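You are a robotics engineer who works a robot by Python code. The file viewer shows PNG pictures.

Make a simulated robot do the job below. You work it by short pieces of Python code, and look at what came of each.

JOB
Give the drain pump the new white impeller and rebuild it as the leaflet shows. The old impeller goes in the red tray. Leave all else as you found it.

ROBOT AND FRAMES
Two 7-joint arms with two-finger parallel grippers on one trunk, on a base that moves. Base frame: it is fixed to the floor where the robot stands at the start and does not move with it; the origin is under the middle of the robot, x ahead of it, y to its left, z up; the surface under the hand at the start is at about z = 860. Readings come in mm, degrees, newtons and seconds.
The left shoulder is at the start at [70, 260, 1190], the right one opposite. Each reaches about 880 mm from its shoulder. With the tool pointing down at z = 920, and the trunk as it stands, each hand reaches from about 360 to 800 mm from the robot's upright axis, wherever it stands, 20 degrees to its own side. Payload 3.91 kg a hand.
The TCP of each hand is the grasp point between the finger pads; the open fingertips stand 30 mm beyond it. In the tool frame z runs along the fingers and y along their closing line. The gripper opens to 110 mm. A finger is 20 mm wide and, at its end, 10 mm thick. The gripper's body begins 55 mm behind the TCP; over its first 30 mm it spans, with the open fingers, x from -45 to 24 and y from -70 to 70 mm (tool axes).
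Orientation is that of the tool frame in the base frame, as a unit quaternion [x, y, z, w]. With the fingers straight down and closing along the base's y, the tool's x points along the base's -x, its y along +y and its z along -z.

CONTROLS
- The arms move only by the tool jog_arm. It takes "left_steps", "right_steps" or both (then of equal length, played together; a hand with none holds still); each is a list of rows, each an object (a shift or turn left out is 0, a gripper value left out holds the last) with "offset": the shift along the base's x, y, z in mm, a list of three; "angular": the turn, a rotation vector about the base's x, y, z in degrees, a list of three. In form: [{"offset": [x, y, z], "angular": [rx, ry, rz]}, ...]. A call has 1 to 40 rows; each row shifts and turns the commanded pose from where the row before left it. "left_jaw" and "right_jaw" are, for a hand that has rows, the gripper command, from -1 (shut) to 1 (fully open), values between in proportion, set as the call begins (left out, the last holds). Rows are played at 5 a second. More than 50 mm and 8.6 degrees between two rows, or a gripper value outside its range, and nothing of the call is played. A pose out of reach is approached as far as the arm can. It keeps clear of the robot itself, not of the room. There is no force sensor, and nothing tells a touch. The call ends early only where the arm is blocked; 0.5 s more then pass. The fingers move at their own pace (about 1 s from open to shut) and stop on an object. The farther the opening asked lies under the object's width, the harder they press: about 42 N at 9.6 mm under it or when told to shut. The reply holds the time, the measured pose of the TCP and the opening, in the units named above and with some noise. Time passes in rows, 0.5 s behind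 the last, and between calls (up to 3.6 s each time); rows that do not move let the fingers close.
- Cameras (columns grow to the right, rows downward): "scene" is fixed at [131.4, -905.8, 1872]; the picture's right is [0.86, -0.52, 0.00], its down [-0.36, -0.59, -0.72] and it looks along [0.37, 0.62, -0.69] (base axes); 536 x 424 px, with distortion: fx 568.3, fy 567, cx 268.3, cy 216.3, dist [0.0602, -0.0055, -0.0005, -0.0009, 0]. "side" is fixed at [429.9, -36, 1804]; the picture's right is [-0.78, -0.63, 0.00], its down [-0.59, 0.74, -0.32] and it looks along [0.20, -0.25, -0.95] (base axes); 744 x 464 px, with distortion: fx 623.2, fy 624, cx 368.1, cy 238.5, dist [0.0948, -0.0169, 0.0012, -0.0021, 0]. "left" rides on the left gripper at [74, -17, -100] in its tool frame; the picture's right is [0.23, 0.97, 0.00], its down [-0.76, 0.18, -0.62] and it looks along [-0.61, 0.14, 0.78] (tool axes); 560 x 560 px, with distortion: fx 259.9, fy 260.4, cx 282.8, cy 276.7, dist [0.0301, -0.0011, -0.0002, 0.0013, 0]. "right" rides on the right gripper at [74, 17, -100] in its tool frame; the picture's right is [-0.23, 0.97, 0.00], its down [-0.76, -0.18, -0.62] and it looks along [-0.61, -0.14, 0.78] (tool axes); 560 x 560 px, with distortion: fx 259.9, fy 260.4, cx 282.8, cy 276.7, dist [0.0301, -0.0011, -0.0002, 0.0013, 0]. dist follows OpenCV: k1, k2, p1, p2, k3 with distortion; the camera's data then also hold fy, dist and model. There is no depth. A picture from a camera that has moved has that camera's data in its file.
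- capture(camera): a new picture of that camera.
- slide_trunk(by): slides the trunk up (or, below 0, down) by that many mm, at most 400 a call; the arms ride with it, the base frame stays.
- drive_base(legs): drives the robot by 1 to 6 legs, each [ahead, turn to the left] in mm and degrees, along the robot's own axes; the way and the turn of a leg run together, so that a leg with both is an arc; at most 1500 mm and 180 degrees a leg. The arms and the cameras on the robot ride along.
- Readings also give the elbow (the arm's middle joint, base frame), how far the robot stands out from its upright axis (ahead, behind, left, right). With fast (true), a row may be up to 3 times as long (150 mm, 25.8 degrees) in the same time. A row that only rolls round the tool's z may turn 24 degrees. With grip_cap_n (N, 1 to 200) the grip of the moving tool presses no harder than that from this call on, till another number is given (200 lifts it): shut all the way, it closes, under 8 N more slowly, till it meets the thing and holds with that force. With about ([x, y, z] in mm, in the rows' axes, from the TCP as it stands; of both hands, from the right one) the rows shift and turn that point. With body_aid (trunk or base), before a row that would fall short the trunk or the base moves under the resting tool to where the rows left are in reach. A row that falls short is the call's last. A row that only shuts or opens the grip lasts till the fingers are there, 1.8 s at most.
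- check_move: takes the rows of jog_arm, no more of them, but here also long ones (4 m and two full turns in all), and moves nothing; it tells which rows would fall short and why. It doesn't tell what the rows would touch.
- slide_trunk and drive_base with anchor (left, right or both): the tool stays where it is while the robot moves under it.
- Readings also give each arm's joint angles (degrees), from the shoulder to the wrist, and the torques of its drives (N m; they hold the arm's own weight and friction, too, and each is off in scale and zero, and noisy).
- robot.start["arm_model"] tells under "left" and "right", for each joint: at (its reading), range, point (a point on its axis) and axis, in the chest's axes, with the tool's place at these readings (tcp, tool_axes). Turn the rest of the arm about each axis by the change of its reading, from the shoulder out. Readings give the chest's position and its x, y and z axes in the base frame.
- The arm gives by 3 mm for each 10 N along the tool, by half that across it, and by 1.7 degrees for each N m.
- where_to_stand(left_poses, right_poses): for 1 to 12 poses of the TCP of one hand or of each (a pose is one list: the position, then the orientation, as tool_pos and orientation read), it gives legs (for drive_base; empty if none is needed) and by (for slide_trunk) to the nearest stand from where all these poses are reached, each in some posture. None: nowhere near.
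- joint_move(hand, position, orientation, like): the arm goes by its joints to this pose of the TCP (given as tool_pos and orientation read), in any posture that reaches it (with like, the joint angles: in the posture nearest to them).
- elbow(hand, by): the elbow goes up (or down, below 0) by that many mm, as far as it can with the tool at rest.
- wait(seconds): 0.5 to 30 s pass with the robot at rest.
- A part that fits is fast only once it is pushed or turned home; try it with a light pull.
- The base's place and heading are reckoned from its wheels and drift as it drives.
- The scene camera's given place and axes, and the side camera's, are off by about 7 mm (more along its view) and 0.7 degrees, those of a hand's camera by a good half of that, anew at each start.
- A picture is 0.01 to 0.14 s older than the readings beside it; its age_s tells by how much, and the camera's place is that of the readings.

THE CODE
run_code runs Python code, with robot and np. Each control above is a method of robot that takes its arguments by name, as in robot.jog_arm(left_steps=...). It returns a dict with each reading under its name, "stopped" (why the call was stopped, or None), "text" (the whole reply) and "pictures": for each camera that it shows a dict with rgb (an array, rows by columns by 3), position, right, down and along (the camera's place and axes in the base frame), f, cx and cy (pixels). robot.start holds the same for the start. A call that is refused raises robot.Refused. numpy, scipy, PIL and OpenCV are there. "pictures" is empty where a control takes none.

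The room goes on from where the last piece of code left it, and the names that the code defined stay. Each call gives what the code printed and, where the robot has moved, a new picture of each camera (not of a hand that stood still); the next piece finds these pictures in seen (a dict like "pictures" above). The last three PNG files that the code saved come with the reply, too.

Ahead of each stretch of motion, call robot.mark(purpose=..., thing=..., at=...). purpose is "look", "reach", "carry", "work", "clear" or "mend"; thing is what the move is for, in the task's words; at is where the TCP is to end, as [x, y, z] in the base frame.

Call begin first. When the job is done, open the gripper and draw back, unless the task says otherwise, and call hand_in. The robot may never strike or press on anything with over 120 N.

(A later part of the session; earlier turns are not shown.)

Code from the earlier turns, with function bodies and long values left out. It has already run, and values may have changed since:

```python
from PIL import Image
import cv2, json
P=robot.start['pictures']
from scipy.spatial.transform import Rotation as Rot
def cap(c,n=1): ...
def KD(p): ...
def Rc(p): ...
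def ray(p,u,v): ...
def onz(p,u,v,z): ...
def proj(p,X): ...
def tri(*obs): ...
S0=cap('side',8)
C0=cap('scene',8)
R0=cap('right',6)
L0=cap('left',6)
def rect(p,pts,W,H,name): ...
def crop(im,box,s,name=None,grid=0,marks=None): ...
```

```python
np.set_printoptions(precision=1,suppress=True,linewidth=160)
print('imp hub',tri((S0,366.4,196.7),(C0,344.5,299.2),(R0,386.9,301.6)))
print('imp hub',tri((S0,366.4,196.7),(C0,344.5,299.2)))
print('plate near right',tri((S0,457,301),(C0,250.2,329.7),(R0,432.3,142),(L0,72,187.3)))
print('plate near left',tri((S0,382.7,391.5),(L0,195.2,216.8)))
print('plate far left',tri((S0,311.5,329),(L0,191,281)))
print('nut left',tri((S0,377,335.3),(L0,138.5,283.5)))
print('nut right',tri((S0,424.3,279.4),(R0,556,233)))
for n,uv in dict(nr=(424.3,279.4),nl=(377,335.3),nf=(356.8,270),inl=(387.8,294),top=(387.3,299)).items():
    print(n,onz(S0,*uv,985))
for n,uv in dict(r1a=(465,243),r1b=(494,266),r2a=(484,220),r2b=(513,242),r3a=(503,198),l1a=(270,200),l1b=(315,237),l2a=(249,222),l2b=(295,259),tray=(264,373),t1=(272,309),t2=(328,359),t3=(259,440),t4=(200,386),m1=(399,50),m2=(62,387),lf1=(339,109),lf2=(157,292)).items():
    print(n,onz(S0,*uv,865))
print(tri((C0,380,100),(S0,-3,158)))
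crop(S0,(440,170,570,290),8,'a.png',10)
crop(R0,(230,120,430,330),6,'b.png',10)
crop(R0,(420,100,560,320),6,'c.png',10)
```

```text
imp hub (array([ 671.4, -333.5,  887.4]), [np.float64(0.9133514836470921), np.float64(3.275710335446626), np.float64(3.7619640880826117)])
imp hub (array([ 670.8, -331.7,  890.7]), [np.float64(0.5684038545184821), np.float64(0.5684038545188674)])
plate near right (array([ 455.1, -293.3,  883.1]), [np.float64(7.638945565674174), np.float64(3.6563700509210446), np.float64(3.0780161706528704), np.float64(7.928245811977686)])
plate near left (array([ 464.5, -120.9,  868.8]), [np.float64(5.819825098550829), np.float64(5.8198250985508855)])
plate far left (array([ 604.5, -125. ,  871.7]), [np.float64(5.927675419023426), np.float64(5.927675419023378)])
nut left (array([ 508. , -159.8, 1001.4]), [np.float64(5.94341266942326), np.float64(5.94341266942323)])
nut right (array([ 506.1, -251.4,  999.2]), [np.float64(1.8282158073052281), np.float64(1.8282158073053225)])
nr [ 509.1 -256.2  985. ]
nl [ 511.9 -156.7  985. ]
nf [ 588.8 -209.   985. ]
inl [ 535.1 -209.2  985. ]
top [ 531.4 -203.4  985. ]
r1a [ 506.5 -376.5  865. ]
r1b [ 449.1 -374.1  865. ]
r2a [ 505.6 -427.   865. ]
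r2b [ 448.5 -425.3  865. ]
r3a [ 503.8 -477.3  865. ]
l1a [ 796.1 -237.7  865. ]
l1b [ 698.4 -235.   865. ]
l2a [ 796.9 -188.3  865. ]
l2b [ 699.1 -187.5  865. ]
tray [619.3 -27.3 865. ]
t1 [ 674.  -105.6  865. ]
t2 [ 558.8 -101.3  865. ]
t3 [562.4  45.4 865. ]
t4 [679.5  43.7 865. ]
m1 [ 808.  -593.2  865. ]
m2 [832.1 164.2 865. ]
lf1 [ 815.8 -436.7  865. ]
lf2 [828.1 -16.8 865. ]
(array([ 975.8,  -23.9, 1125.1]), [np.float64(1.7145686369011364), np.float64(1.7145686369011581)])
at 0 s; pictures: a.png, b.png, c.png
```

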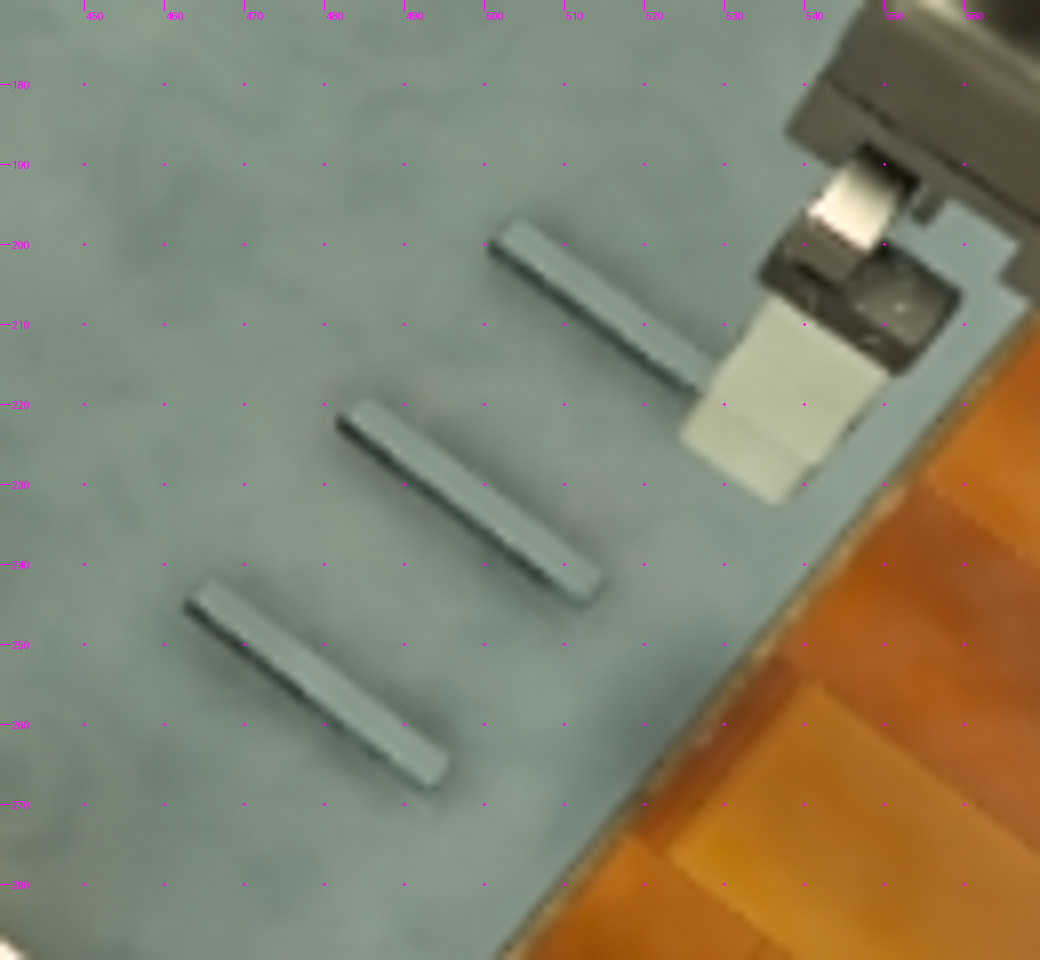

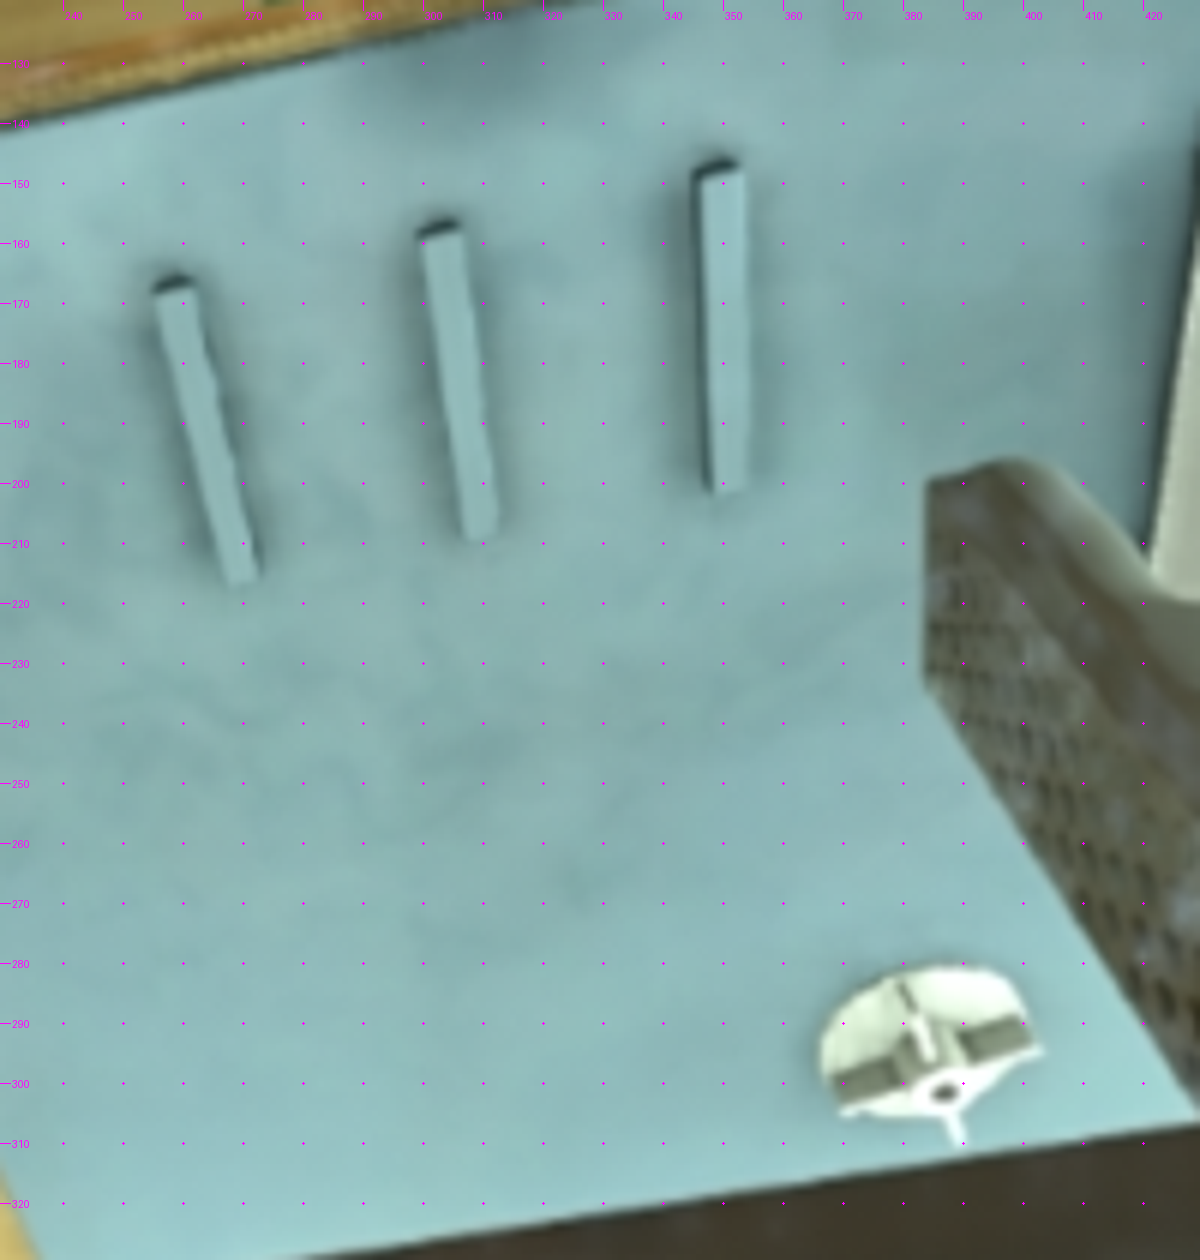

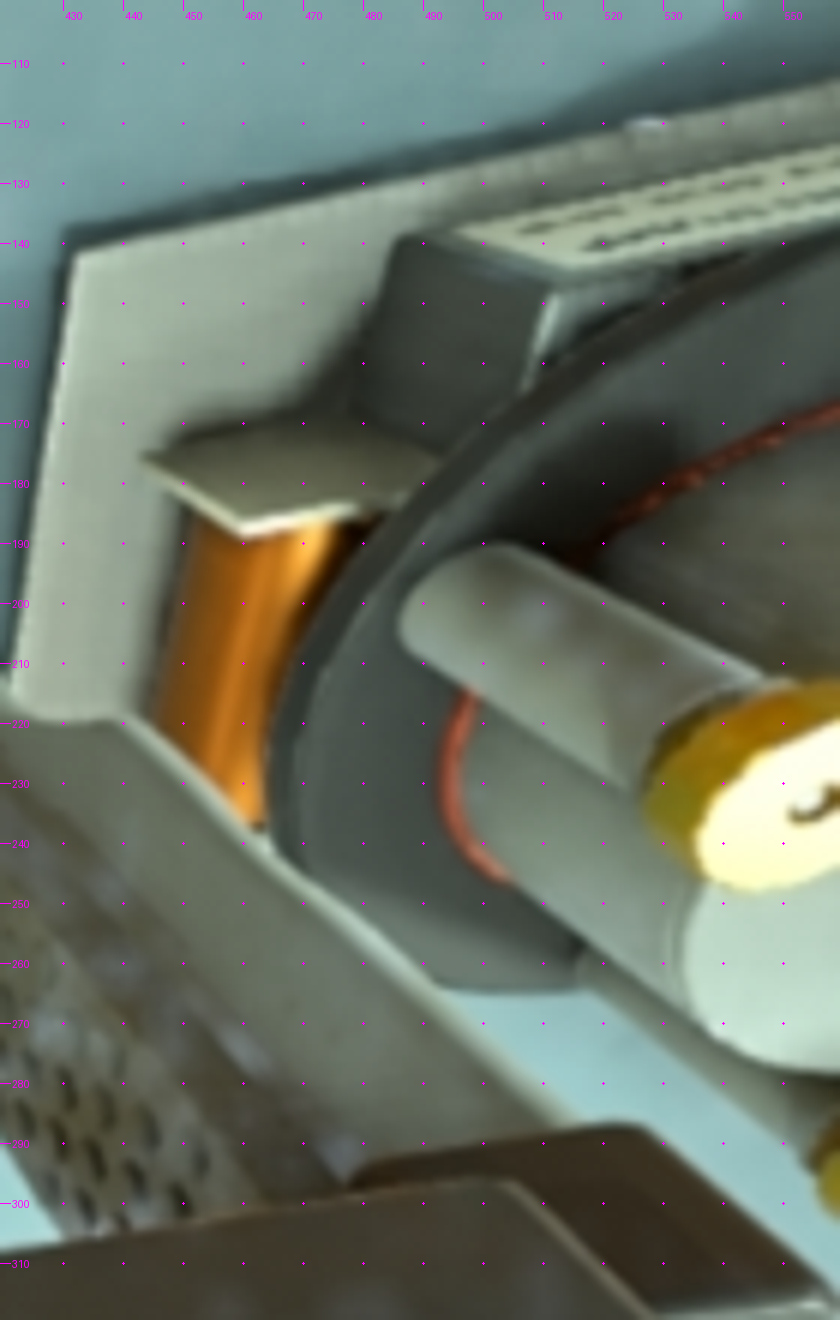

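```python
np.set_printoptions(precision=2,suppress=True,linewidth=160)
for i in range(4):
    r=robot.capture(camera='right'); p=r['pictures']['right']; print(p['position'],p['along']*100,p['right']*100)
print(r.keys(), r['text'])
for tgt in [(506,-252,1020),(508,-160,1020),(585,-208,1020)]:
    d=np.array(tgt)-np.array([431,-446.2,1079.9])
    rows=[{'offset':d.tolist()}]+[{'angular':[0,0,24],'offset':[0,0,0.1]}]*14
    r=robot.check_move(right_steps=rows); print(r['text']); print(r.keys())
```

```text
[ 358.6 -429.9 1179.7] [ 60.63 -14.16 -78.25] [22.7  97.39 -0.03]
[ 358.6 -429.9 1179.7] [ 60.63 -14.16 -78.25] [22.7  97.39 -0.03]
[ 358.6 -429.9 1179.7] [ 60.63 -14.16 -78.25] [22.7  97.39 -0.03]
[ 358.6 -429.9 1179.7] [ 60.63 -14.16 -78.25] [22.7  97.39 -0.03]
dict_keys(['stopped', 'text', 'taken', 'pictures']) taken
every row is in reach
dict_keys(['stopped', 'text', 'every row is in reach', 'pictures'])
right hand would fall short: row 1, 2, 3, 4, 5, 6, 7, 8, 9, 10, 11, 12, 13, 14, 15 (row 1: joint 1, 2, 5 at its end (1 is at the shoulder); short by 77.0 mm and 0.0 degrees; another posture of the arm reaches the last pose; with body_aid the robot looks for a place from which the rows are in reach)
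dict_keys(['stopped', 'text', 'right hand would fall short', 'pictures'])
right hand would fall short: row 1, 2, 3, 4, 5, 6, 7, 8, 9, 10, 11, 12, 13, 14, 15 (row 1: joint 1, 2, 5 at its end (1 is at the shoulder); short by 79.0 mm and 0.0 degrees; another posture of the arm reaches the last pose; with body_aid the robot looks for a place from which the rows are in reach)
dict_keys(['stopped', 'text', 'right hand would fall short', 'pictures'])
at 0 s; pictures: scene, side
```

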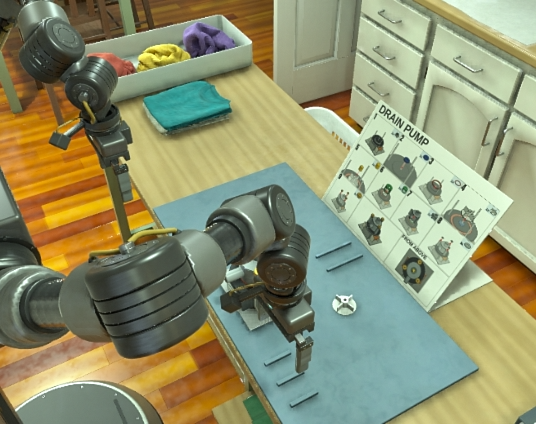

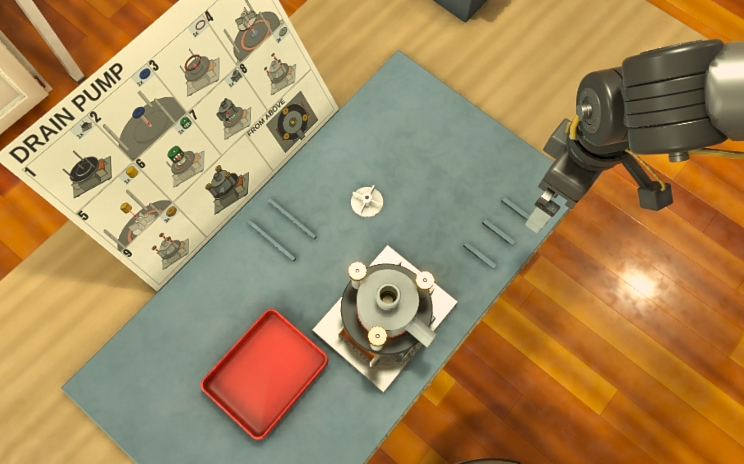

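```python
from scipy.optimize import least_squares
AM=robot.start['arm_model']
def fk(h,q,chest=np.array([0.1,-0.6,1191.]),pts=False):
    m=AM[h]; R=np.eye(3); t=np.zeros(3); out=[]
    for i in range(7):
        a=np.array(m['axis'][i]); a=a/np.linalg.norm(a); p=np.array(m['point'][i])
        out.append(R@p+t+chest)
        Ri=Rot.from_rotvec(a*np.radians(q[i]-m['at'][i])).as_matrix()
        t=t+R@(p-Ri@p); R=R@Ri
    T=np.array(m['tool_axes']).T
    X=R@np.array(m['tcp'])+t+chest
    return (X,R@T,out) if pts else (X,R@T)
def Rdown(yaw): return Rot.from_euler('z',yaw,degrees=True)*Rot.from_quat([0,1,0,0])
def ik_all(h,X,yaw,dz=0,n=14,seed=0):
    rg=np.array(AM[h]['range']); rng=np.random.default_rng(seed); Rt=Rdown(yaw).as_matrix(); res=[]
    mid=rg.mean(1); half=(rg[:,1]-rg[:,0])/2
    for k in range(n):
        q0=mid+half*rng.uniform(-.8,.8,7)
        def f(q):
            x,R=fk(h,q,np.array([0,0,1191.+dz])); 
            return np.r_[x-X,300*(R[:,2]-Rt[:,2]),3*((q[:6]-mid[:6])/half[:6])**4,0.01*q[6]]
        s=least_squares(f,q0,bounds=(rg[:,0],rg[:,1]),max_nfev=60)
        if np.linalg.norm(s.fun[:6])<1:
            if not any(np.abs(s.x[:6]-r[:6]).max()<12 for r in res): res.append(s.x)
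    return res
import time
t=time.time()
for dz in (0,120):
  for X in [(506,-252,1020),(508,-160,1020),(585,-208,1020),(477,-477,895),(620,-30,920)]:
    print(dz,X)
    for q in ik_all('right',np.array(X,float),0,dz,8): print('   ',q.round(0),fk('right',q,np.array([0,0,1191.+dz]),True)[2][3].round())
print(time.time()-t)
```

```text
0 (506, -252, 1020)
    [-61. 147.  64. 109. -73.  19.  -1.] [ 369. -443. 1338.]
    [ 123.   31. -123.  110.  -66.   21.   -0.] [ 363. -433. 1358.]
0 (508, -160, 1020)
    [ 121.   19. -120.  107.  -64.   22.   -0.] [ 393. -358. 1365.]
0 (585, -208, 1020)
    [ 118.   19. -125.   87.  -66.   28.   -0.] [ 401. -359. 1348.]
0 (477, -477, 895)
    [105.  -2. 120. 101.  59.  10.   0.] [ 440. -272. 1275.]
    [-56. 132.  21. 103. -45.  13.  -0.] [ 302. -534. 1314.]
    [ 107.   60. -123.   99.  -71.    5.    0.] [ 276. -575. 1236.]
0 (620, -30, 920)
    [ 101.   -8. -123.   56.  -66.   28.   -0.] [ 437. -183. 1247.]
120 (506, -252, 1020)
    [ 105.   32. -120.  107.  -65.    6.   -0.] [ 397. -439. 1381.]
120 (508, -160, 1020)
    [ 104.   19. -119.  104.  -63.    7.   -0.] [ 429. -359. 1386.]
120 (585, -208, 1020)
    [ 102.   20. -121.   85.  -65.   14.   -0.] [ 429. -366. 1373.]
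120 (477, -477, 895)
    [ 87.  -2. 120.  90.  60.  -2.   0.] [ 448. -276. 1278.]
    [  81.   58. -109.   89.  -64.   -4.    0.] [ 289. -567. 1267.]
120 (620, -30, 920)
    [  85.  -11. -120.   40.  -66.   18.   -0.] [ 433. -161. 1262.]
4.522299528121948
at 0 s; pictures: none, as the robot has not moved
```

```python
def ik(h,X,yaw,q0,dz=0):
    rg=np.array(AM[h]['range']); Rt=Rdown(yaw).as_matrix(); mid=rg.mean(1); half=(rg[:,1]-rg[:,0])/2
    def f(q):
        x,R=fk(h,q,np.array([0,0,1191.+dz]))
        return np.r_[x-X,300*Rot.from_matrix(R@Rt.T).as_rotvec(),3*((q[:6]-mid[:6])/half[:6])**4]
    s=least_squares(f,q0); return s.x,np.linalg.norm(s.fun[:6])
qB=np.array([120,25,-121,108,-65,21,100.])
for X in [(506,-252,1020),(508,-160,1020),(585,-208,1020),(530,-208,960),(477,-375,895),(477,-477,895),(671,-333,900),(750,-210,900),(620,-30,920),(600,-450,900),(480,-290,1100)]:
    q,e=ik('right',np.array(X,float),0,qB); print(X,q.round(),round(e,2))
q1,e=ik('right',np.array([490,-290,1110.]),0,qB)
q0=np.array(robot.start['right_joint angles'])
for s in np.linspace(0,1,11):
    x,R,pts=fk('right',q0+(q1-q0)*s,pts=True); print(x.round(),R[:,2],pts[3].round())
```

```text
(506, -252, 1020) [ 123.   31. -123.  110.  -66.   21.  165.] 0.01
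(508, -160, 1020) [ 121.   19. -120.  107.  -64.   22.  175.] 0.01
(585, -208, 1020) [ 118.   19. -125.   87.  -66.   28.  156.] 0.02
(530, -208, 960) [ 112.   25. -121.  103.  -65.   15.  166.] 0.01
(477, -375, 895) [ 106.   50. -122.  110.  -68.    3.  147.] 0.02
(477, -477, 895) [ 107.   60. -123.   99.  -71.    5.  128.] 0.03
(671, -333, 900) [  98.   19. -126.   49.  -68.   27.  122.] 0.04
(750, -210, 900) [  89.   -5. -176.   16.  -13.   72.  172.] 1.15
(620, -30, 920) [ 101.   -8. -123.   56.  -66.   28.  157.] 0.06
(600, -450, 900) [ 101.   40. -123.   68.  -69.   18.  119.] 0.02
(480, -290, 1100) [ 136.   36. -127.  113.  -69.   31.  161.] 0.02
[ 431. -446. 1081.] [ 0. -0. -1.] [ 210. -532. 1416.]
[ 395. -507. 1083.] [ 0.08  0.1  -0.99] [ 134. -577. 1390.]
[ 368. -529. 1057.] [ 0.15  0.25 -0.96] [  84. -611. 1336.]
[ 363. -513. 1018.] [ 0.18  0.42 -0.89] [  68. -632. 1269.]
[ 379. -468.  987.] [ 0.17  0.56 -0.81] [  88. -639. 1208.]
[ 406. -406.  974.] [ 0.1   0.67 -0.74] [ 138. -633. 1168.]
[ 431. -341.  980.] [-0.01  0.69 -0.72] [ 202. -615. 1160.]
[ 449. -289.  997.] [-0.11  0.63 -0.77] [ 266. -586. 1189.]
[ 463. -261. 1022.] [-0.15  0.49 -0.86] [ 312. -548. 1249.]
[ 476. -261. 1056.] [-0.11  0.27 -0.96] [ 327. -503. 1330.]
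[ 490. -291. 1110.] [ 0.  0. -1.] [ 307. -453. 1417.]
at 0 s; pictures: none, as the robot has not moved
```

```python
LOG=[]
def jaw(w): return float(np.clip(w/55-1,-1,1))
def st(r,h='right'):
    print('t',r.get('time'),'stopped',r['stopped'],'pos',np.array(r[h+'_tool_pos']),'yaw',round(yawof(r[h+'_orientation']),2),'tilt',tiltof(r[h+'_orientation']),'open',r[h+'_opening'],'q',np.array(r[h+'_joint angles']),'tq',np.array(r[h+'_joint torques']),'chest',r['chest position'][2])
def yawof(q):
    M=Rot.from_quat(q).as_matrix(); return float(np.degrees(np.arctan2(-M[1,0],-M[0,0])))
def tiltof(q):
    M=Rot.from_quat(q).as_matrix(); return np.degrees(M[:2,2])
robot.mark(purpose='reach',thing='right thumb nut',at=[506,-252,1020])
r=robot.jog_arm(right_steps=[{'offset':[5,15,45]},{'offset':[5,15,45]}],right_jaw=jaw(46)); st(r)
qt,e=ik('right',np.array([485,-290,1140.]),8,qB); print(qt)
try:
    r=robot.joint_move(hand='right',position=[485,-290,1140],orientation=Rdown(8).as_quat().tolist(),like=qt.tolist()); st(r); print(r['text'])
except robot.Refused as e: print('refused',e)
```

```text
t 1.6 stopped None pos [ 443.8 -419.4 1171.7] yaw -0.11 tilt [0.   0.11] open 46.1 q [-20.1 140.8  25.5 108.5 -67.5  42.3 138.3] tq [11.06  9.06  5.02 -4.39  0.11 -0.12  0.12] chest 1191.0
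[ 141.12   33.12 -128.91  108.67  -70.41   36.7   149.34]
t 8.1 stopped None pos [ 484.2 -288.7 1140.6] yaw 8.02 tilt [0. 0.] open 46.1 q [ 142.    32.5 -130.2  108.8  -69.2   37.3  149.7] tq [13.96 -3.29  4.96 -4.88 -0.1  -0.17  0.01] chest 1191.0
time: 8.1
left_tool_pos: [315.6, -10.5, 1169.7]
left_orientation: [-0.001, 1.0, -0.001, 0.001]
left_opening: 110.2
left_joint angles: [142.0, 1.9, -94.8, 118.0, -57.5, 43.1, -143.0]
left_joint torques: [7.7, 5.72, 2.93, -6.68, -0.07, 0.17, 0.05]
left_elbow: [302.1, 242.4, 1486.5]
right_tool_pos: [484.2, -288.7, 1140.6]
right_orientation: [-0.07, 0.998, 0.0, 0.0]
right_opening: 46.1
right_joint angles: [142.0, 32.5, -130.2, 108.8, -69.2, 37.3, 149.7]
right_joint torques: [13.96, -3.29, 4.96, -4.88, -0.1, -0.17, 0.01]
right_elbow: [291.0, -445.3, 1441.4]
trunk travel left (down, up): [-700.0, 240.0]
robot x, y, heading: [-0.5, -3.5, -0.1]
stands out: [537.0, 284.0, 323.0, 523.0]
chest position: [-0.0, -0.3, 1191.0]
chest axes: [[1.0, 0.0, -0.0001], [0.0, 1.0, 0.0], [0.0001, 0.0, 1.0]]
at 8 s; pictures: scene, right, side
```

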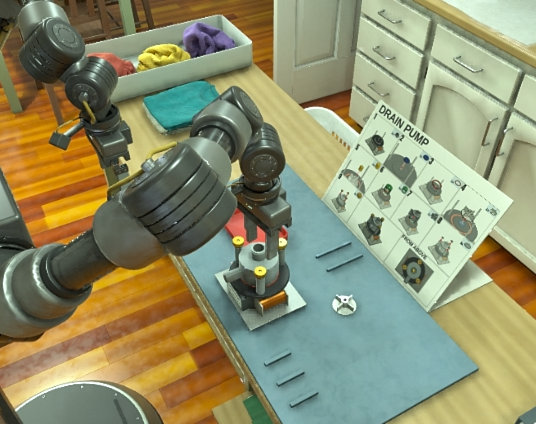

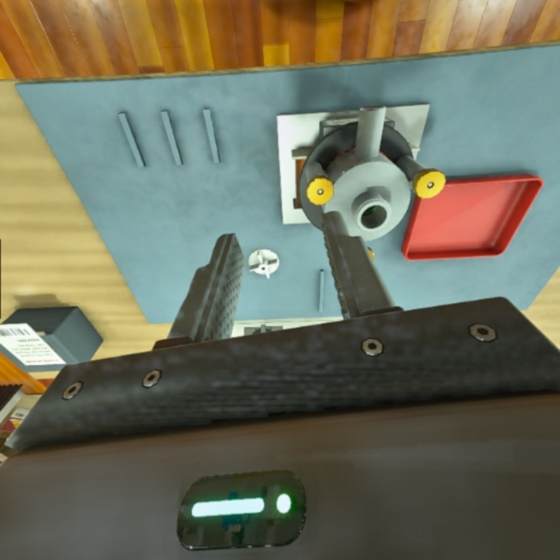

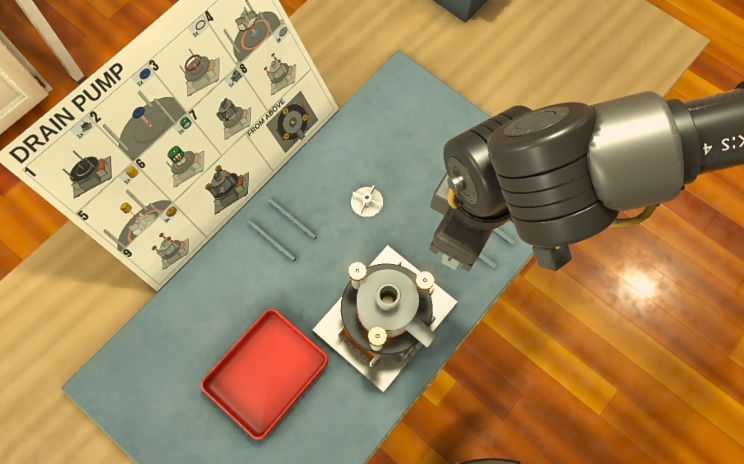

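```python
R1=cap('right',6); C1=cap('scene',8); S1=cap('side',4)
def camtool(p,pos,yaw):
    M=Rdown(yaw).as_matrix(); return M.T@(p['position']-np.array(pos)), (M.T@Rc(p).T).T
np.set_printoptions(precision=4)
print(camtool(R1,[485,-290,1140],8)); print(camtool(seen['right'],[485,-290,1140],8)); print(camtool(R0,[431,-446.2,1079.9],0))
np.set_printoptions(precision=2)
crop(R1,(260,90,460,290),6,'a.png',10)
crop(C1,(205,225,325,340),10,'b.png',10)
crop(R1,(100,90,300,290),6,'c.png',10)
```

```text
(array([  72.1386,   18.419 , -102.    ]), array([[-0.2258,  0.9742,  0.0013],
       [-0.7615, -0.1757, -0.6239],
       [-0.6076, -0.1418,  0.7815]]))
(array([  72.1386,   18.419 , -102.    ]), array([[-0.2258,  0.9742,  0.0013],
       [-0.7615, -0.1757, -0.6239],
       [-0.6076, -0.1418,  0.7815]]))
(array([ 72.4,  16.3, -99.8]), array([[-0.227 ,  0.9739,  0.0003],
       [-0.7621, -0.1775, -0.6226],
       [-0.6063, -0.1416,  0.7825]]))
at 8 s; pictures: a.png, b.png, c.png
```

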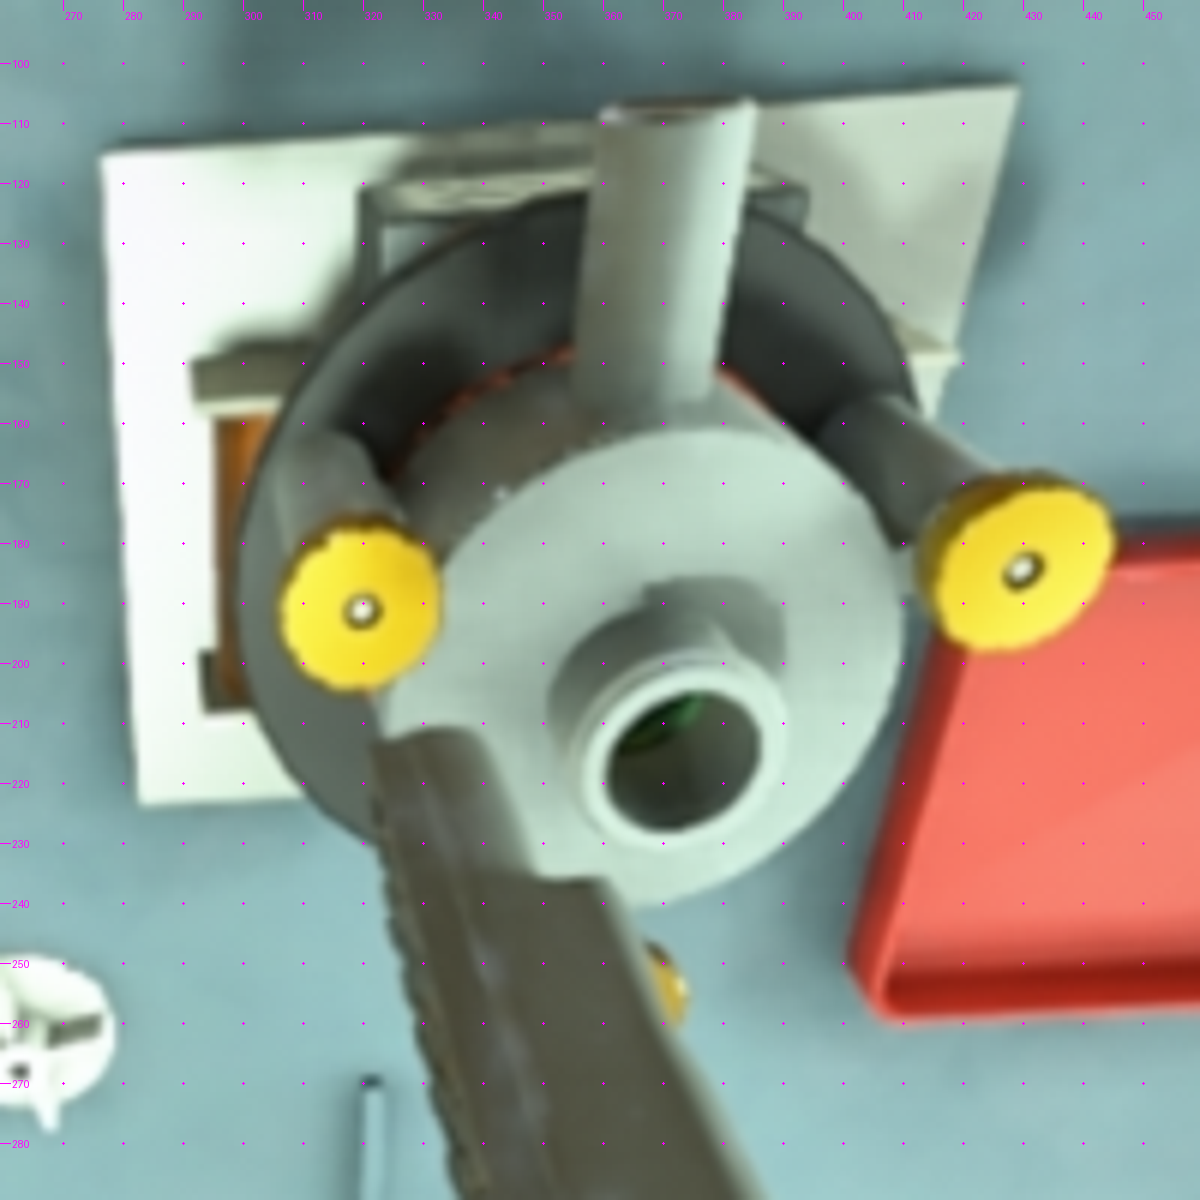

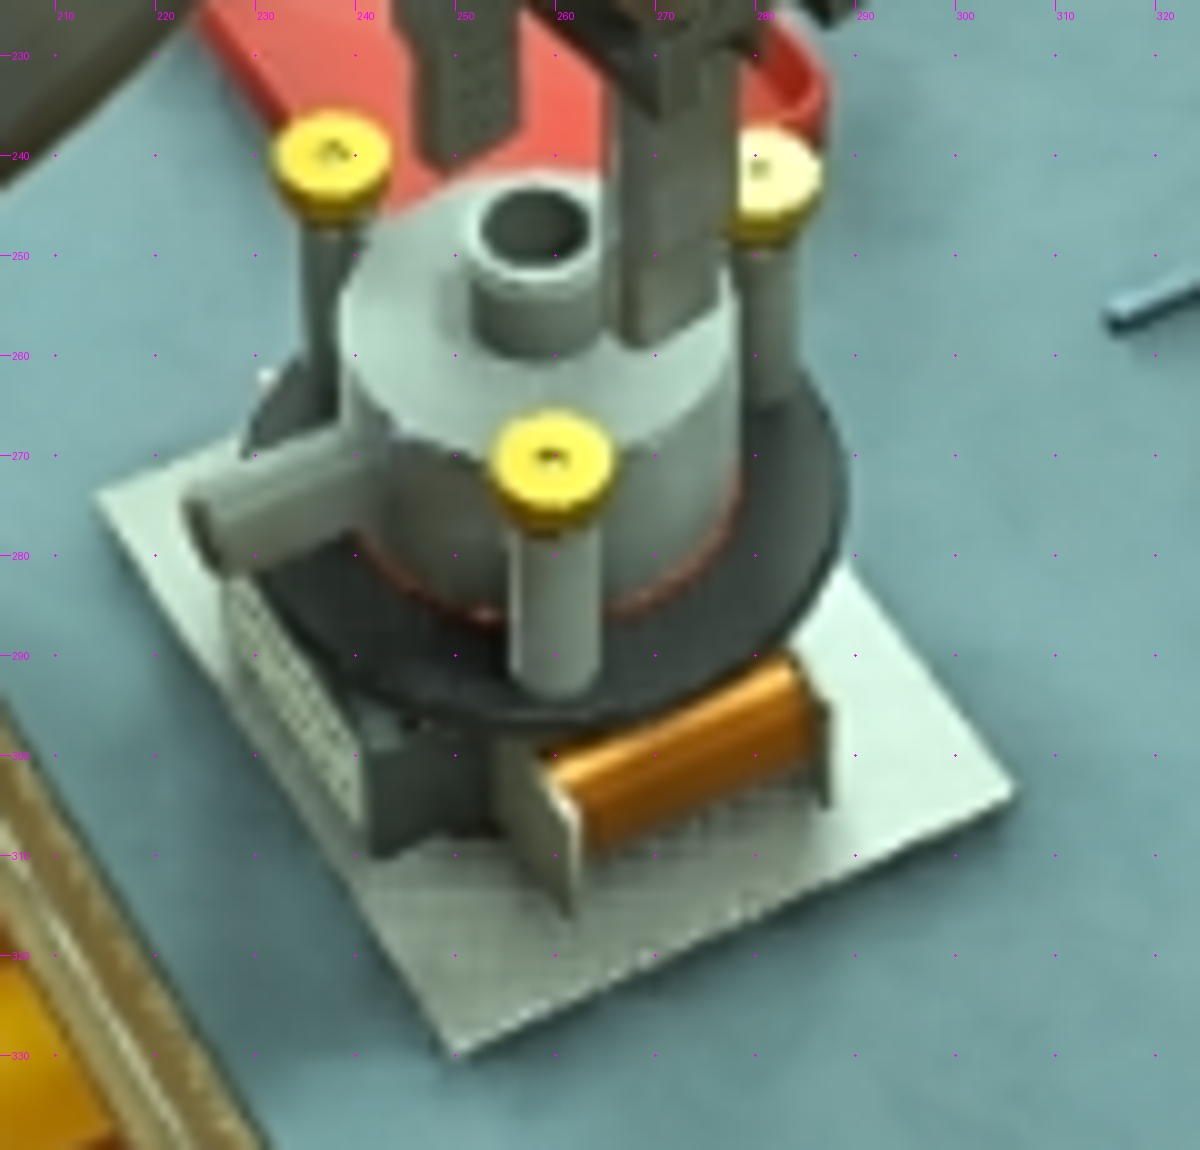

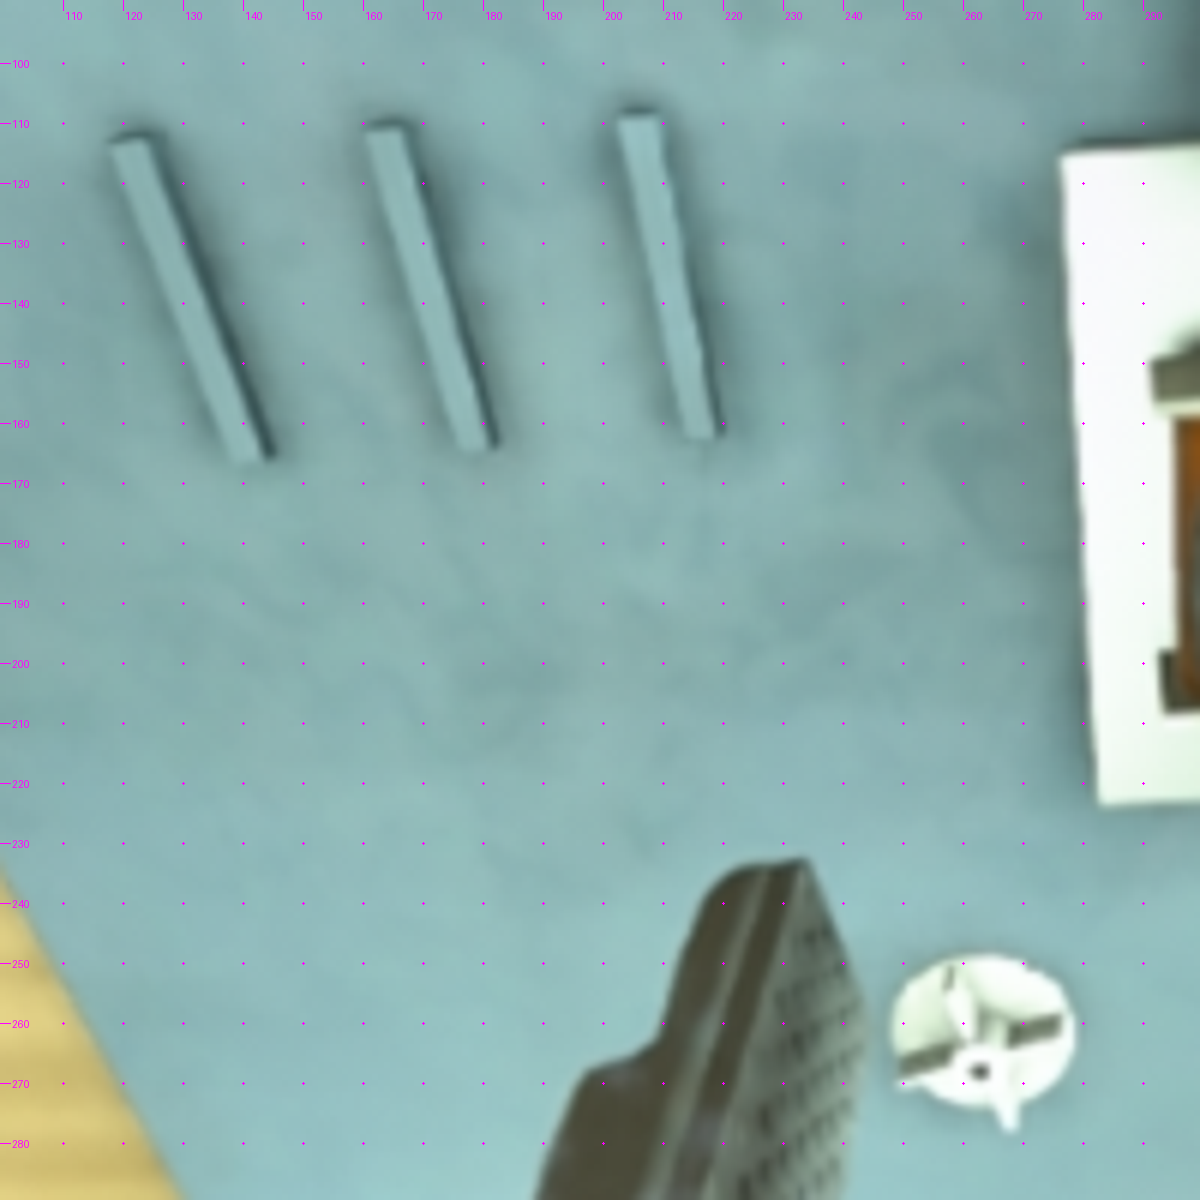

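```python
r_=np.array([-0.227,0.9739,0.0]); a_=np.array([-0.6063,-0.1414,0.7826]); r_/=np.linalg.norm(r_); a_-=r_*(a_@r_); a_/=np.linalg.norm(a_)
HC_R=np.array([r_,np.cross(a_,r_),a_]); HC_p=np.array([74,17,-100.])
VIEWS={}; OBS={}; TOBS=[]
def addview(n,p,pos=None,yaw=None,sig=0.5,kind='hand'):
    VIEWS[n]=dict(p=p,kind=kind,pos=None if pos is None else np.array(pos,float),yaw=yaw,sig=sig); OBS.setdefault(n,{})
CAL=dict(hand=np.zeros(6),side=np.zeros(6),scene=np.zeros(6))
def handcam(p,pos,yaw,c=None,e=np.zeros(6)):
    c=CAL['hand'] if c is None else c
    M=(Rot.from_rotvec(np.radians(e[3:]))*Rdown(yaw)).as_matrix()
    Rt=HC_R@Rot.from_rotvec(np.radians(c[3:])).as_matrix().T
    Rw=Rt@M.T; q=dict(p); q.update(position=np.array(pos)+e[:3]+M@(HC_p+c[:3]),right=Rw[0],down=Rw[1],along=Rw[2]); return q
def toolcam(p,c=None):
    c=CAL['hand'] if c is None else c
    Rt=HC_R@Rot.from_rotvec(np.radians(c[3:])).as_matrix().T
    q=dict(p); q.update(position=HC_p+c[:3],right=Rt[0],down=Rt[1],along=Rt[2]); return q
def fixcam(p,kind,c=None):
    c=CAL[kind] if c is None else c
    p0=P[kind]; Rw=Rc(p0)@Rot.from_rotvec(np.radians(c[3:])).as_matrix().T
    q=dict(p); q.update(position=p0['position']+c[:3],right=Rw[0],down=Rw[1],along=Rw[2]); return q
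def fproj(p,X):
    Y=(np.atleast_2d(X)-p['position'])@Rc(p).T; x=Y[:,0]/Y[:,2]; y=Y[:,1]/Y[:,2]; k=p['dist']; r2=x*x+y*y; g=1+k[0]*r2+k[1]*r2*r2
    return np.c_[p['f']*(x*g+2*k[2]*x*y+k[3]*(r2+2*x*x))+p['cx'],p['fy']*(y*g+k[2]*(r2+2*y*y)+2*k[3]*x*y)+p['cy']]
VE={}; PT={}
def V(n):
    v=VIEWS[n]
    return handcam(v['p'],v['pos'],v['yaw'],None,VE.get(n,np.zeros(6))) if v['kind']=='hand' else fixcam(v['p'],v['kind'])
SAMEZ=[]
def BA(verbose=True):
    names=sorted({k for n in OBS for k in OBS[n] if sum(k in OBS[m] for m in OBS)>1})
    hv=[n for n in VIEWS if VIEWS[n]['kind']=='hand']
    X0=[tri(*[(V(n),*OBS[n][k][:2]) for n in OBS if k in OBS[n]])[0] for k in names]
    x0=np.r_[CAL['hand'],CAL['side'],CAL['scene'],np.concatenate([VE.get(n,np.zeros(6)) for n in hv]),np.ravel(X0)]
    idx={k:i for i,k in enumerate(names)}
    def f(x,rep=False):
        c=dict(hand=x[:6],side=x[6:12],scene=x[12:18]); E=x[18:18+6*len(hv)].reshape(-1,6); X=x[18+6*len(hv):].reshape(-1,3)
        res=[c['hand']/[2.5,2.5,2.5,.3,.3,.3],c['side']/[5,5,8,.5,.5,.5],c['scene']/[6,6,6,.5,.5,.5]]
        for n,v in VIEWS.items():
            if v['kind']=='hand':
                e=E[hv.index(n)]; cam=handcam(v['p'],v['pos'],v['yaw'],c['hand'],e); res.append(e/([v['sig']]*3+[.08,.08,.12]))
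            else: cam=fixcam(v['p'],v['kind'],c[v['kind']])
            ks=[k for k in OBS[n] if k in idx]
            if not ks: continue
            d=fproj(cam,X[[idx[k] for k in ks]])-np.array([OBS[n][k][:2] for k in ks])
            sg=np.array([OBS[n][k][2] if len(OBS[n][k])>2 else .4 for k in ks])
            res.append((d/sg[:,None]).ravel())
            if rep: print(n,VE.get(n),{k:dd.round(1).tolist() for k,dd in zip(ks,d) if np.abs(dd).max()>.6})
        if TOBS:
            d=fproj(toolcam(R0,c['hand']),np.array([t[0] for t in TOBS],float))-np.array([t[1] for t in TOBS]); res.append((d/np.array([t[2] for t in TOBS])[:,None]).ravel())
            if rep: print('tool',d.round(1).tolist())
        for g in SAMEZ:
            z=np.array([X[idx[k],2] for k in g if k in idx]); res.append((z-z.mean())/.15)
        return np.concatenate(res)
    s=least_squares(f,x0,loss='soft_l1',f_scale=2); x=s.x
    CAL.update(hand=x[:6],side=x[6:12],scene=x[12:18])
    for i,n in enumerate(hv): VE[n]=x[18+6*i:24+6*i]
    X=x[18+6*len(hv):].reshape(-1,3); sd=np.sqrt(np.diag(np.linalg.inv(s.jac.T@s.jac)))
    for k in names: PT[k]=X[idx[k]]
    if verbose:
        f(x,True); print(CAL,'sd hand',sd[:6])
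        for k in names: print(k,PT[k],sd[18+6*len(hv):].reshape(-1,3)[idx[k]])
addview('S',S0,kind='side'); addview('C',C1,kind='scene')
addview('R0',R0,[431.6,-446.6,1080.2],0,.9); addview('R1',R1,[485,-290,1140],8,.6)
OBS['S'].update(imp=(366.4,196.7),pnr=(457.2,301),pnl=(382.7,391.7),pfl=(311.3,329),pfr=(387,244),nR=(424.3,279.4),nL=(377,335.3),nF=(356.8,270),inl=(387.8,294.2),
  r1n=(494.3,266,.6),r1f=(464.7,243.2,.6),r2n=(513.3,243,.6),r2f=(483.8,220.5,.6),r3f=(503,198.2,.6))
OBS['C'].update(imp=(344.5,299.2),pnr=(250.2,329.7),pnl=(213.7,274),pfr=(306.2,303.3),nR=(259.7,270.5),nL=(237.7,240),nF=(280.5,241.7),inl=(258,247.3),r1n=(264.3,363,.7),r2n=(276.7,383,.7),r3n=(290.3,404.3,.7),r3f=(316.7,391.8,.7),r1f=(289.5,351.5,.7))
OBS['R0'].update(imp=(386.9,301.6),pnr=(432.3,141.7),nR=(555,233.3,.7),r1n=(349.7,149,.6),r1f=(350.7,201.3,.6),r2n=(303.3,159,.6),r2f=(309.7,209.3,.6),r3n=(258.7,168.3,.6),r3f=(270,216.5,.6))
OBS['R1'].update(imp=(262.8,268),pnr=(276.2,115.2),pnl=(429.2,103.6),pfr=(282.7,223.7),nR=(319.9,191.2),nL=(430,184.5),inl=(373.5,216.3),r1n=(205.8,109,.6),r1f=(216,162.5,.6),r2n=(163,111,.6),r2f=(178.3,164.3,.6),r3n=(120.7,113,.6),r3f=(140.7,166.3,.6))
SAMEZ[:]=[['nR','nL','nF'],['pnr','pnl','pfr'],['r1n','r1f','r2n','r2f','r3n','r3f']]
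BA()
for w in (110,46): print(w,fproj(toolcam(R0),np.array([[10,w/2,30],[-10,w/2,30],[10,-w/2,30],[-10,-w/2,30]])))
crop(R0,(140,220,220,300),10,'a.png',10)
```

```text
S None {}
C None {'r3f': [-0.0, -1.1]}
R0 [ 0.2  -0.2  -0.27  0.    0.   -0.03] {}
R1 [-0.04  0.1   0.12  0.01  0.01  0.04] {}
{'hand': array([-1.18,  0.31, -0.02, -0.2 ,  0.11, -0.03]), 'side': array([-2.66, -2.2 , -0.14, -0.2 ,  0.27, -0.2 ]), 'scene': array([-1.46,  1.75, -0.04, -0.19,  0.17, -0.05])} sd hand [2.32 2.18 2.37 0.2  0.22 0.21]
imp [ 662.71 -337.43  893.33] [3.44 2.87 3.49]
inl [ 524.15 -207.9  1015.51] [2.82 2.56 3.02]
nF [ 577.79 -210.22 1005.51] [2.99 2.67 2.94]
nL [ 503.09 -158.96 1005.51] [2.79 2.63 2.94]
nR [ 499.79 -256.13 1005.51] [2.74 2.49 2.93]
pfr [ 590.63 -298.1   883.06] [3.28 2.79 3.41]
pnl [ 458.28 -119.72  883.03] [2.98 2.93 3.41]
pnr [ 452.37 -293.59  883.04] [2.88 2.63 3.41]
r1f [ 497.72 -377.35  878.82] [3.04 2.69 3.41]
r1n [ 440.02 -374.77  878.83] [2.89 2.63 3.41]
r2f [ 496.2  -426.85  878.83] [3.06 2.72 3.41]
r2n [ 438.14 -424.4   878.83] [2.9  2.66 3.41]
r3f [ 494.4  -476.82  878.81] [3.08 2.8  3.41]
r3n [ 436.31 -474.1   878.83] [2.93 2.73 3.41]
110 [[381.15 199.82]
 [380.94 233.52]
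 [184.4  242.28]
 [199.15 269.49]]
46 [[319.13 213.41]
 [323.97 244.87]
 [237.36 231.04]
 [248.35 259.82]]
at 8 s; pictures: a.png
```

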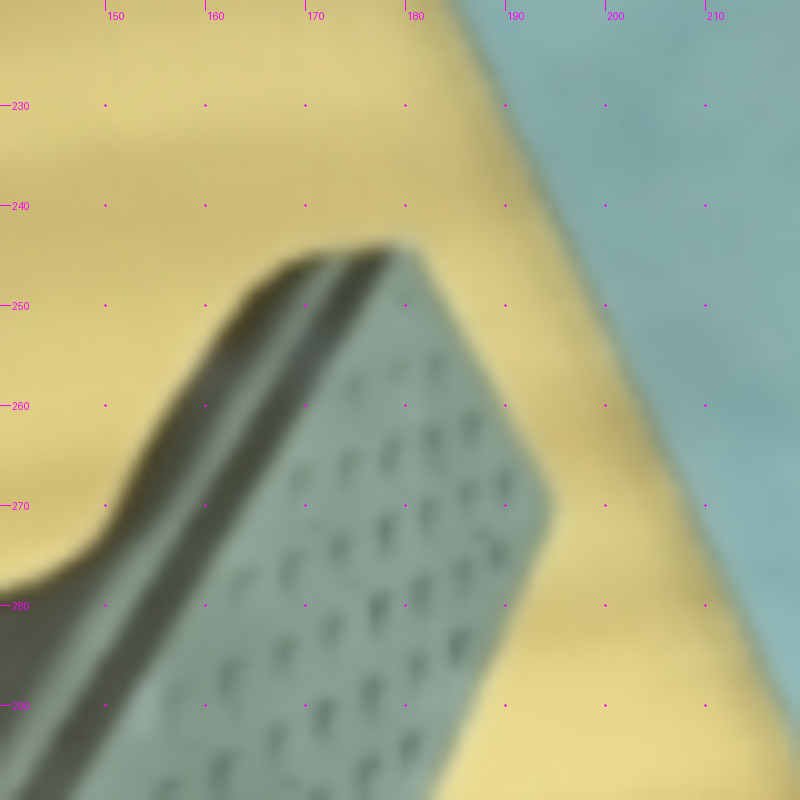

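```python
dl=1.5
TOBS[:]=[([10,55+dl,30],(383.5,199.5),.8),([-10,55+dl,30],(383.3,234),.8),([10,-55-dl,30],(180.5,243.5),.8),([-10,-55-dl,30],(195.2,270),.8),
 ([10,23+dl,30],(321,213),.8),([10,-23-dl,30],(234,232.3),.8),([-10,-23-dl,30],(244.5,259.5),1.5)]
BA()
```

```text
S None {}
C None {'r3f': [-0.0, -1.1]}
R0 [ 0.22 -0.25 -0.27 -0.    0.   -0.04] {}
R1 [-0.04  0.12  0.13  0.01  0.01  0.03] {}
tool [[0.1, 0.1], [-0.2, -0.5], [0.0, -0.3], [0.4, 0.4], [0.1, 0.2], [-0.4, -0.3], [0.4, 1.3]]
{'hand': array([-1.41,  0.77,  0.71, -0.2 ,  0.11, -0.09]), 'side': array([-2.8 , -1.81, -0.47, -0.19,  0.27, -0.15]), 'scene': array([-1.18,  1.88, -0.3 , -0.2 ,  0.16, -0.01])} sd hand [0.54 0.57 0.57 0.18 0.2  0.16]
imp [ 663.03 -336.71  892.43] [1.78 1.11 2.07]
inl [ 524.25 -207.27 1014.73] [1.17 0.96 1.67]
nF [ 577.93 -209.55 1004.71] [1.37 1.1  1.47]
nL [ 503.15 -158.33 1004.71] [1.1  1.13 1.47]
nR [ 499.93 -255.54 1004.71] [0.98 0.8  1.46]
pfr [ 590.87 -297.44  882.16] [1.56 1.06 1.97]
pnl [ 458.29 -119.08  882.13] [1.28 1.46 1.97]
pnr [ 452.53 -293.04  882.14] [1.08 0.92 1.96]
r1f [ 497.98 -376.8   877.92] [1.26 0.99 1.98]
r1n [ 440.25 -374.27  877.92] [1.09 0.95 1.98]
r2f [ 496.51 -426.33  877.92] [1.28 1.09 1.99]
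r2n [ 438.41 -423.94  877.93] [1.1  1.03 1.98]
r3f [ 494.75 -476.33  877.91] [1.3  1.23 1.98]
r3n [ 436.63 -473.66  877.92] [1.14 1.2  1.98]
at 8 s; pictures: none, as the robot has not moved
```

```python
CMD=np.array([485,-290,1140,8.])
HIST=[]
def mkrows(start,wps):
    # wps: (x,y,z,yaw,vmax)
    rows=[]; cur=np.array(start,float)
    for w in wps:
        tgt=np.array(w[:4],float); v=w[4] if len(w)>4 else 42
        d=tgt-cur; L=np.linalg.norm(d[:3])
        pure=np.linalg.norm(d[:2])<1e-6 and abs(d[2])<1e-6
        am=w[5] if len(w)>5 else (23.5 if pure else 8.5)
        n=max(1,int(np.ceil(max(L/v,abs(d[3])/am)-1e-9)))
        for i in range(n): rows.append({'offset':(d[:3]/n).tolist(),'angular':[0,0,float(d[3]/n)]})
        cur=tgt
    return rows,cur
def go(*wps,w=None,cap_n=None,show=True,**kw):
    global CMD,LAST
    rows,end=mkrows(CMD,wps)
    assert len(rows)<=40,len(rows)
    a=dict(right_steps=rows,**kw)
    if w is not None: a['right_jaw']=jaw(w)
    if cap_n is not None: a['grip_cap_n']=cap_n
    r=robot.jog_arm(**a); LAST=r
    CMD=end; HIST.append((CMD.copy(),{k:v for k,v in r.items() if k!='pictures'}))
    if show: rep(r)
    if r['stopped']: raise RuntimeError('stopped: '+str(r['stopped'])+r['text'])
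    return r
def rep(r):
    q=np.array(r['right_joint angles']); x,R=fk('right',q,np.array(r['chest position']))
    dy=(yawof(r['right_orientation'])-CMD[3]+180)%360-180
    print('t',r['time'],'cmd',CMD,'err',np.array(r['right_tool_pos'])-CMD[:3],'fk',(x-CMD[:3]).round(1),'dyaw %.2f'%dy,'tilt',tiltof(r['right_orientation']),'open',r['right_opening'],'q7',q[6],'tq',np.array(r['right_joint torques']),'ch',r['chest position'][2])
def grip(w,cap_n=None,n=1): return go(*[tuple(CMD)]*n,w=w,cap_n=cap_n)
def snap(name=None,n=4,sig=.5):
    p=cap('right',n)
    if name: addview(name,p,CMD[:3].copy(),CMD[3],sig); 
    return handcam(p,CMD[:3].copy(),CMD[3])
robot.mark(purpose='reach',thing='right thumb nut',at=[500,-255.5,1028])
go((499.9,-255.5,1080,2,36),(499.9,-255.5,1050,2,16),w=40)
R2=snap('R2'); print(R2['position'],VIEWS['R2']['p']['position'])
crop(R2,(200,140,400,320),6,'a.png',10,marks=fproj(R2,np.array([PT['nR'],PT['inl']])))
crop(R2,(340,60,560,320),5,'b.png',10,marks=fproj(R2,np.array([PT['nL'],PT['inl'],PT['pnl']])))
crop(R2,(60,40,330,240),5,'c.png',10)
```

```text
t 9.4 cmd [ 499.9 -255.5 1050.     2. ] err [ 1.2 -1.2 -1.1] fk [ 0.2 -0.1 -0.4] dyaw -0.05 tilt [-0.23 -0.12] open 40.2 q7 162.7 tq [15.96 -2.44  5.76 -3.23  0.07 -0.07  0.03] ch 1189.2
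[ 426.73 -240.28 1149.29] [ 428.3 -240.9 1148.9]
at 9 s; pictures: scene, right, side, a.png, b.png, c.png
```

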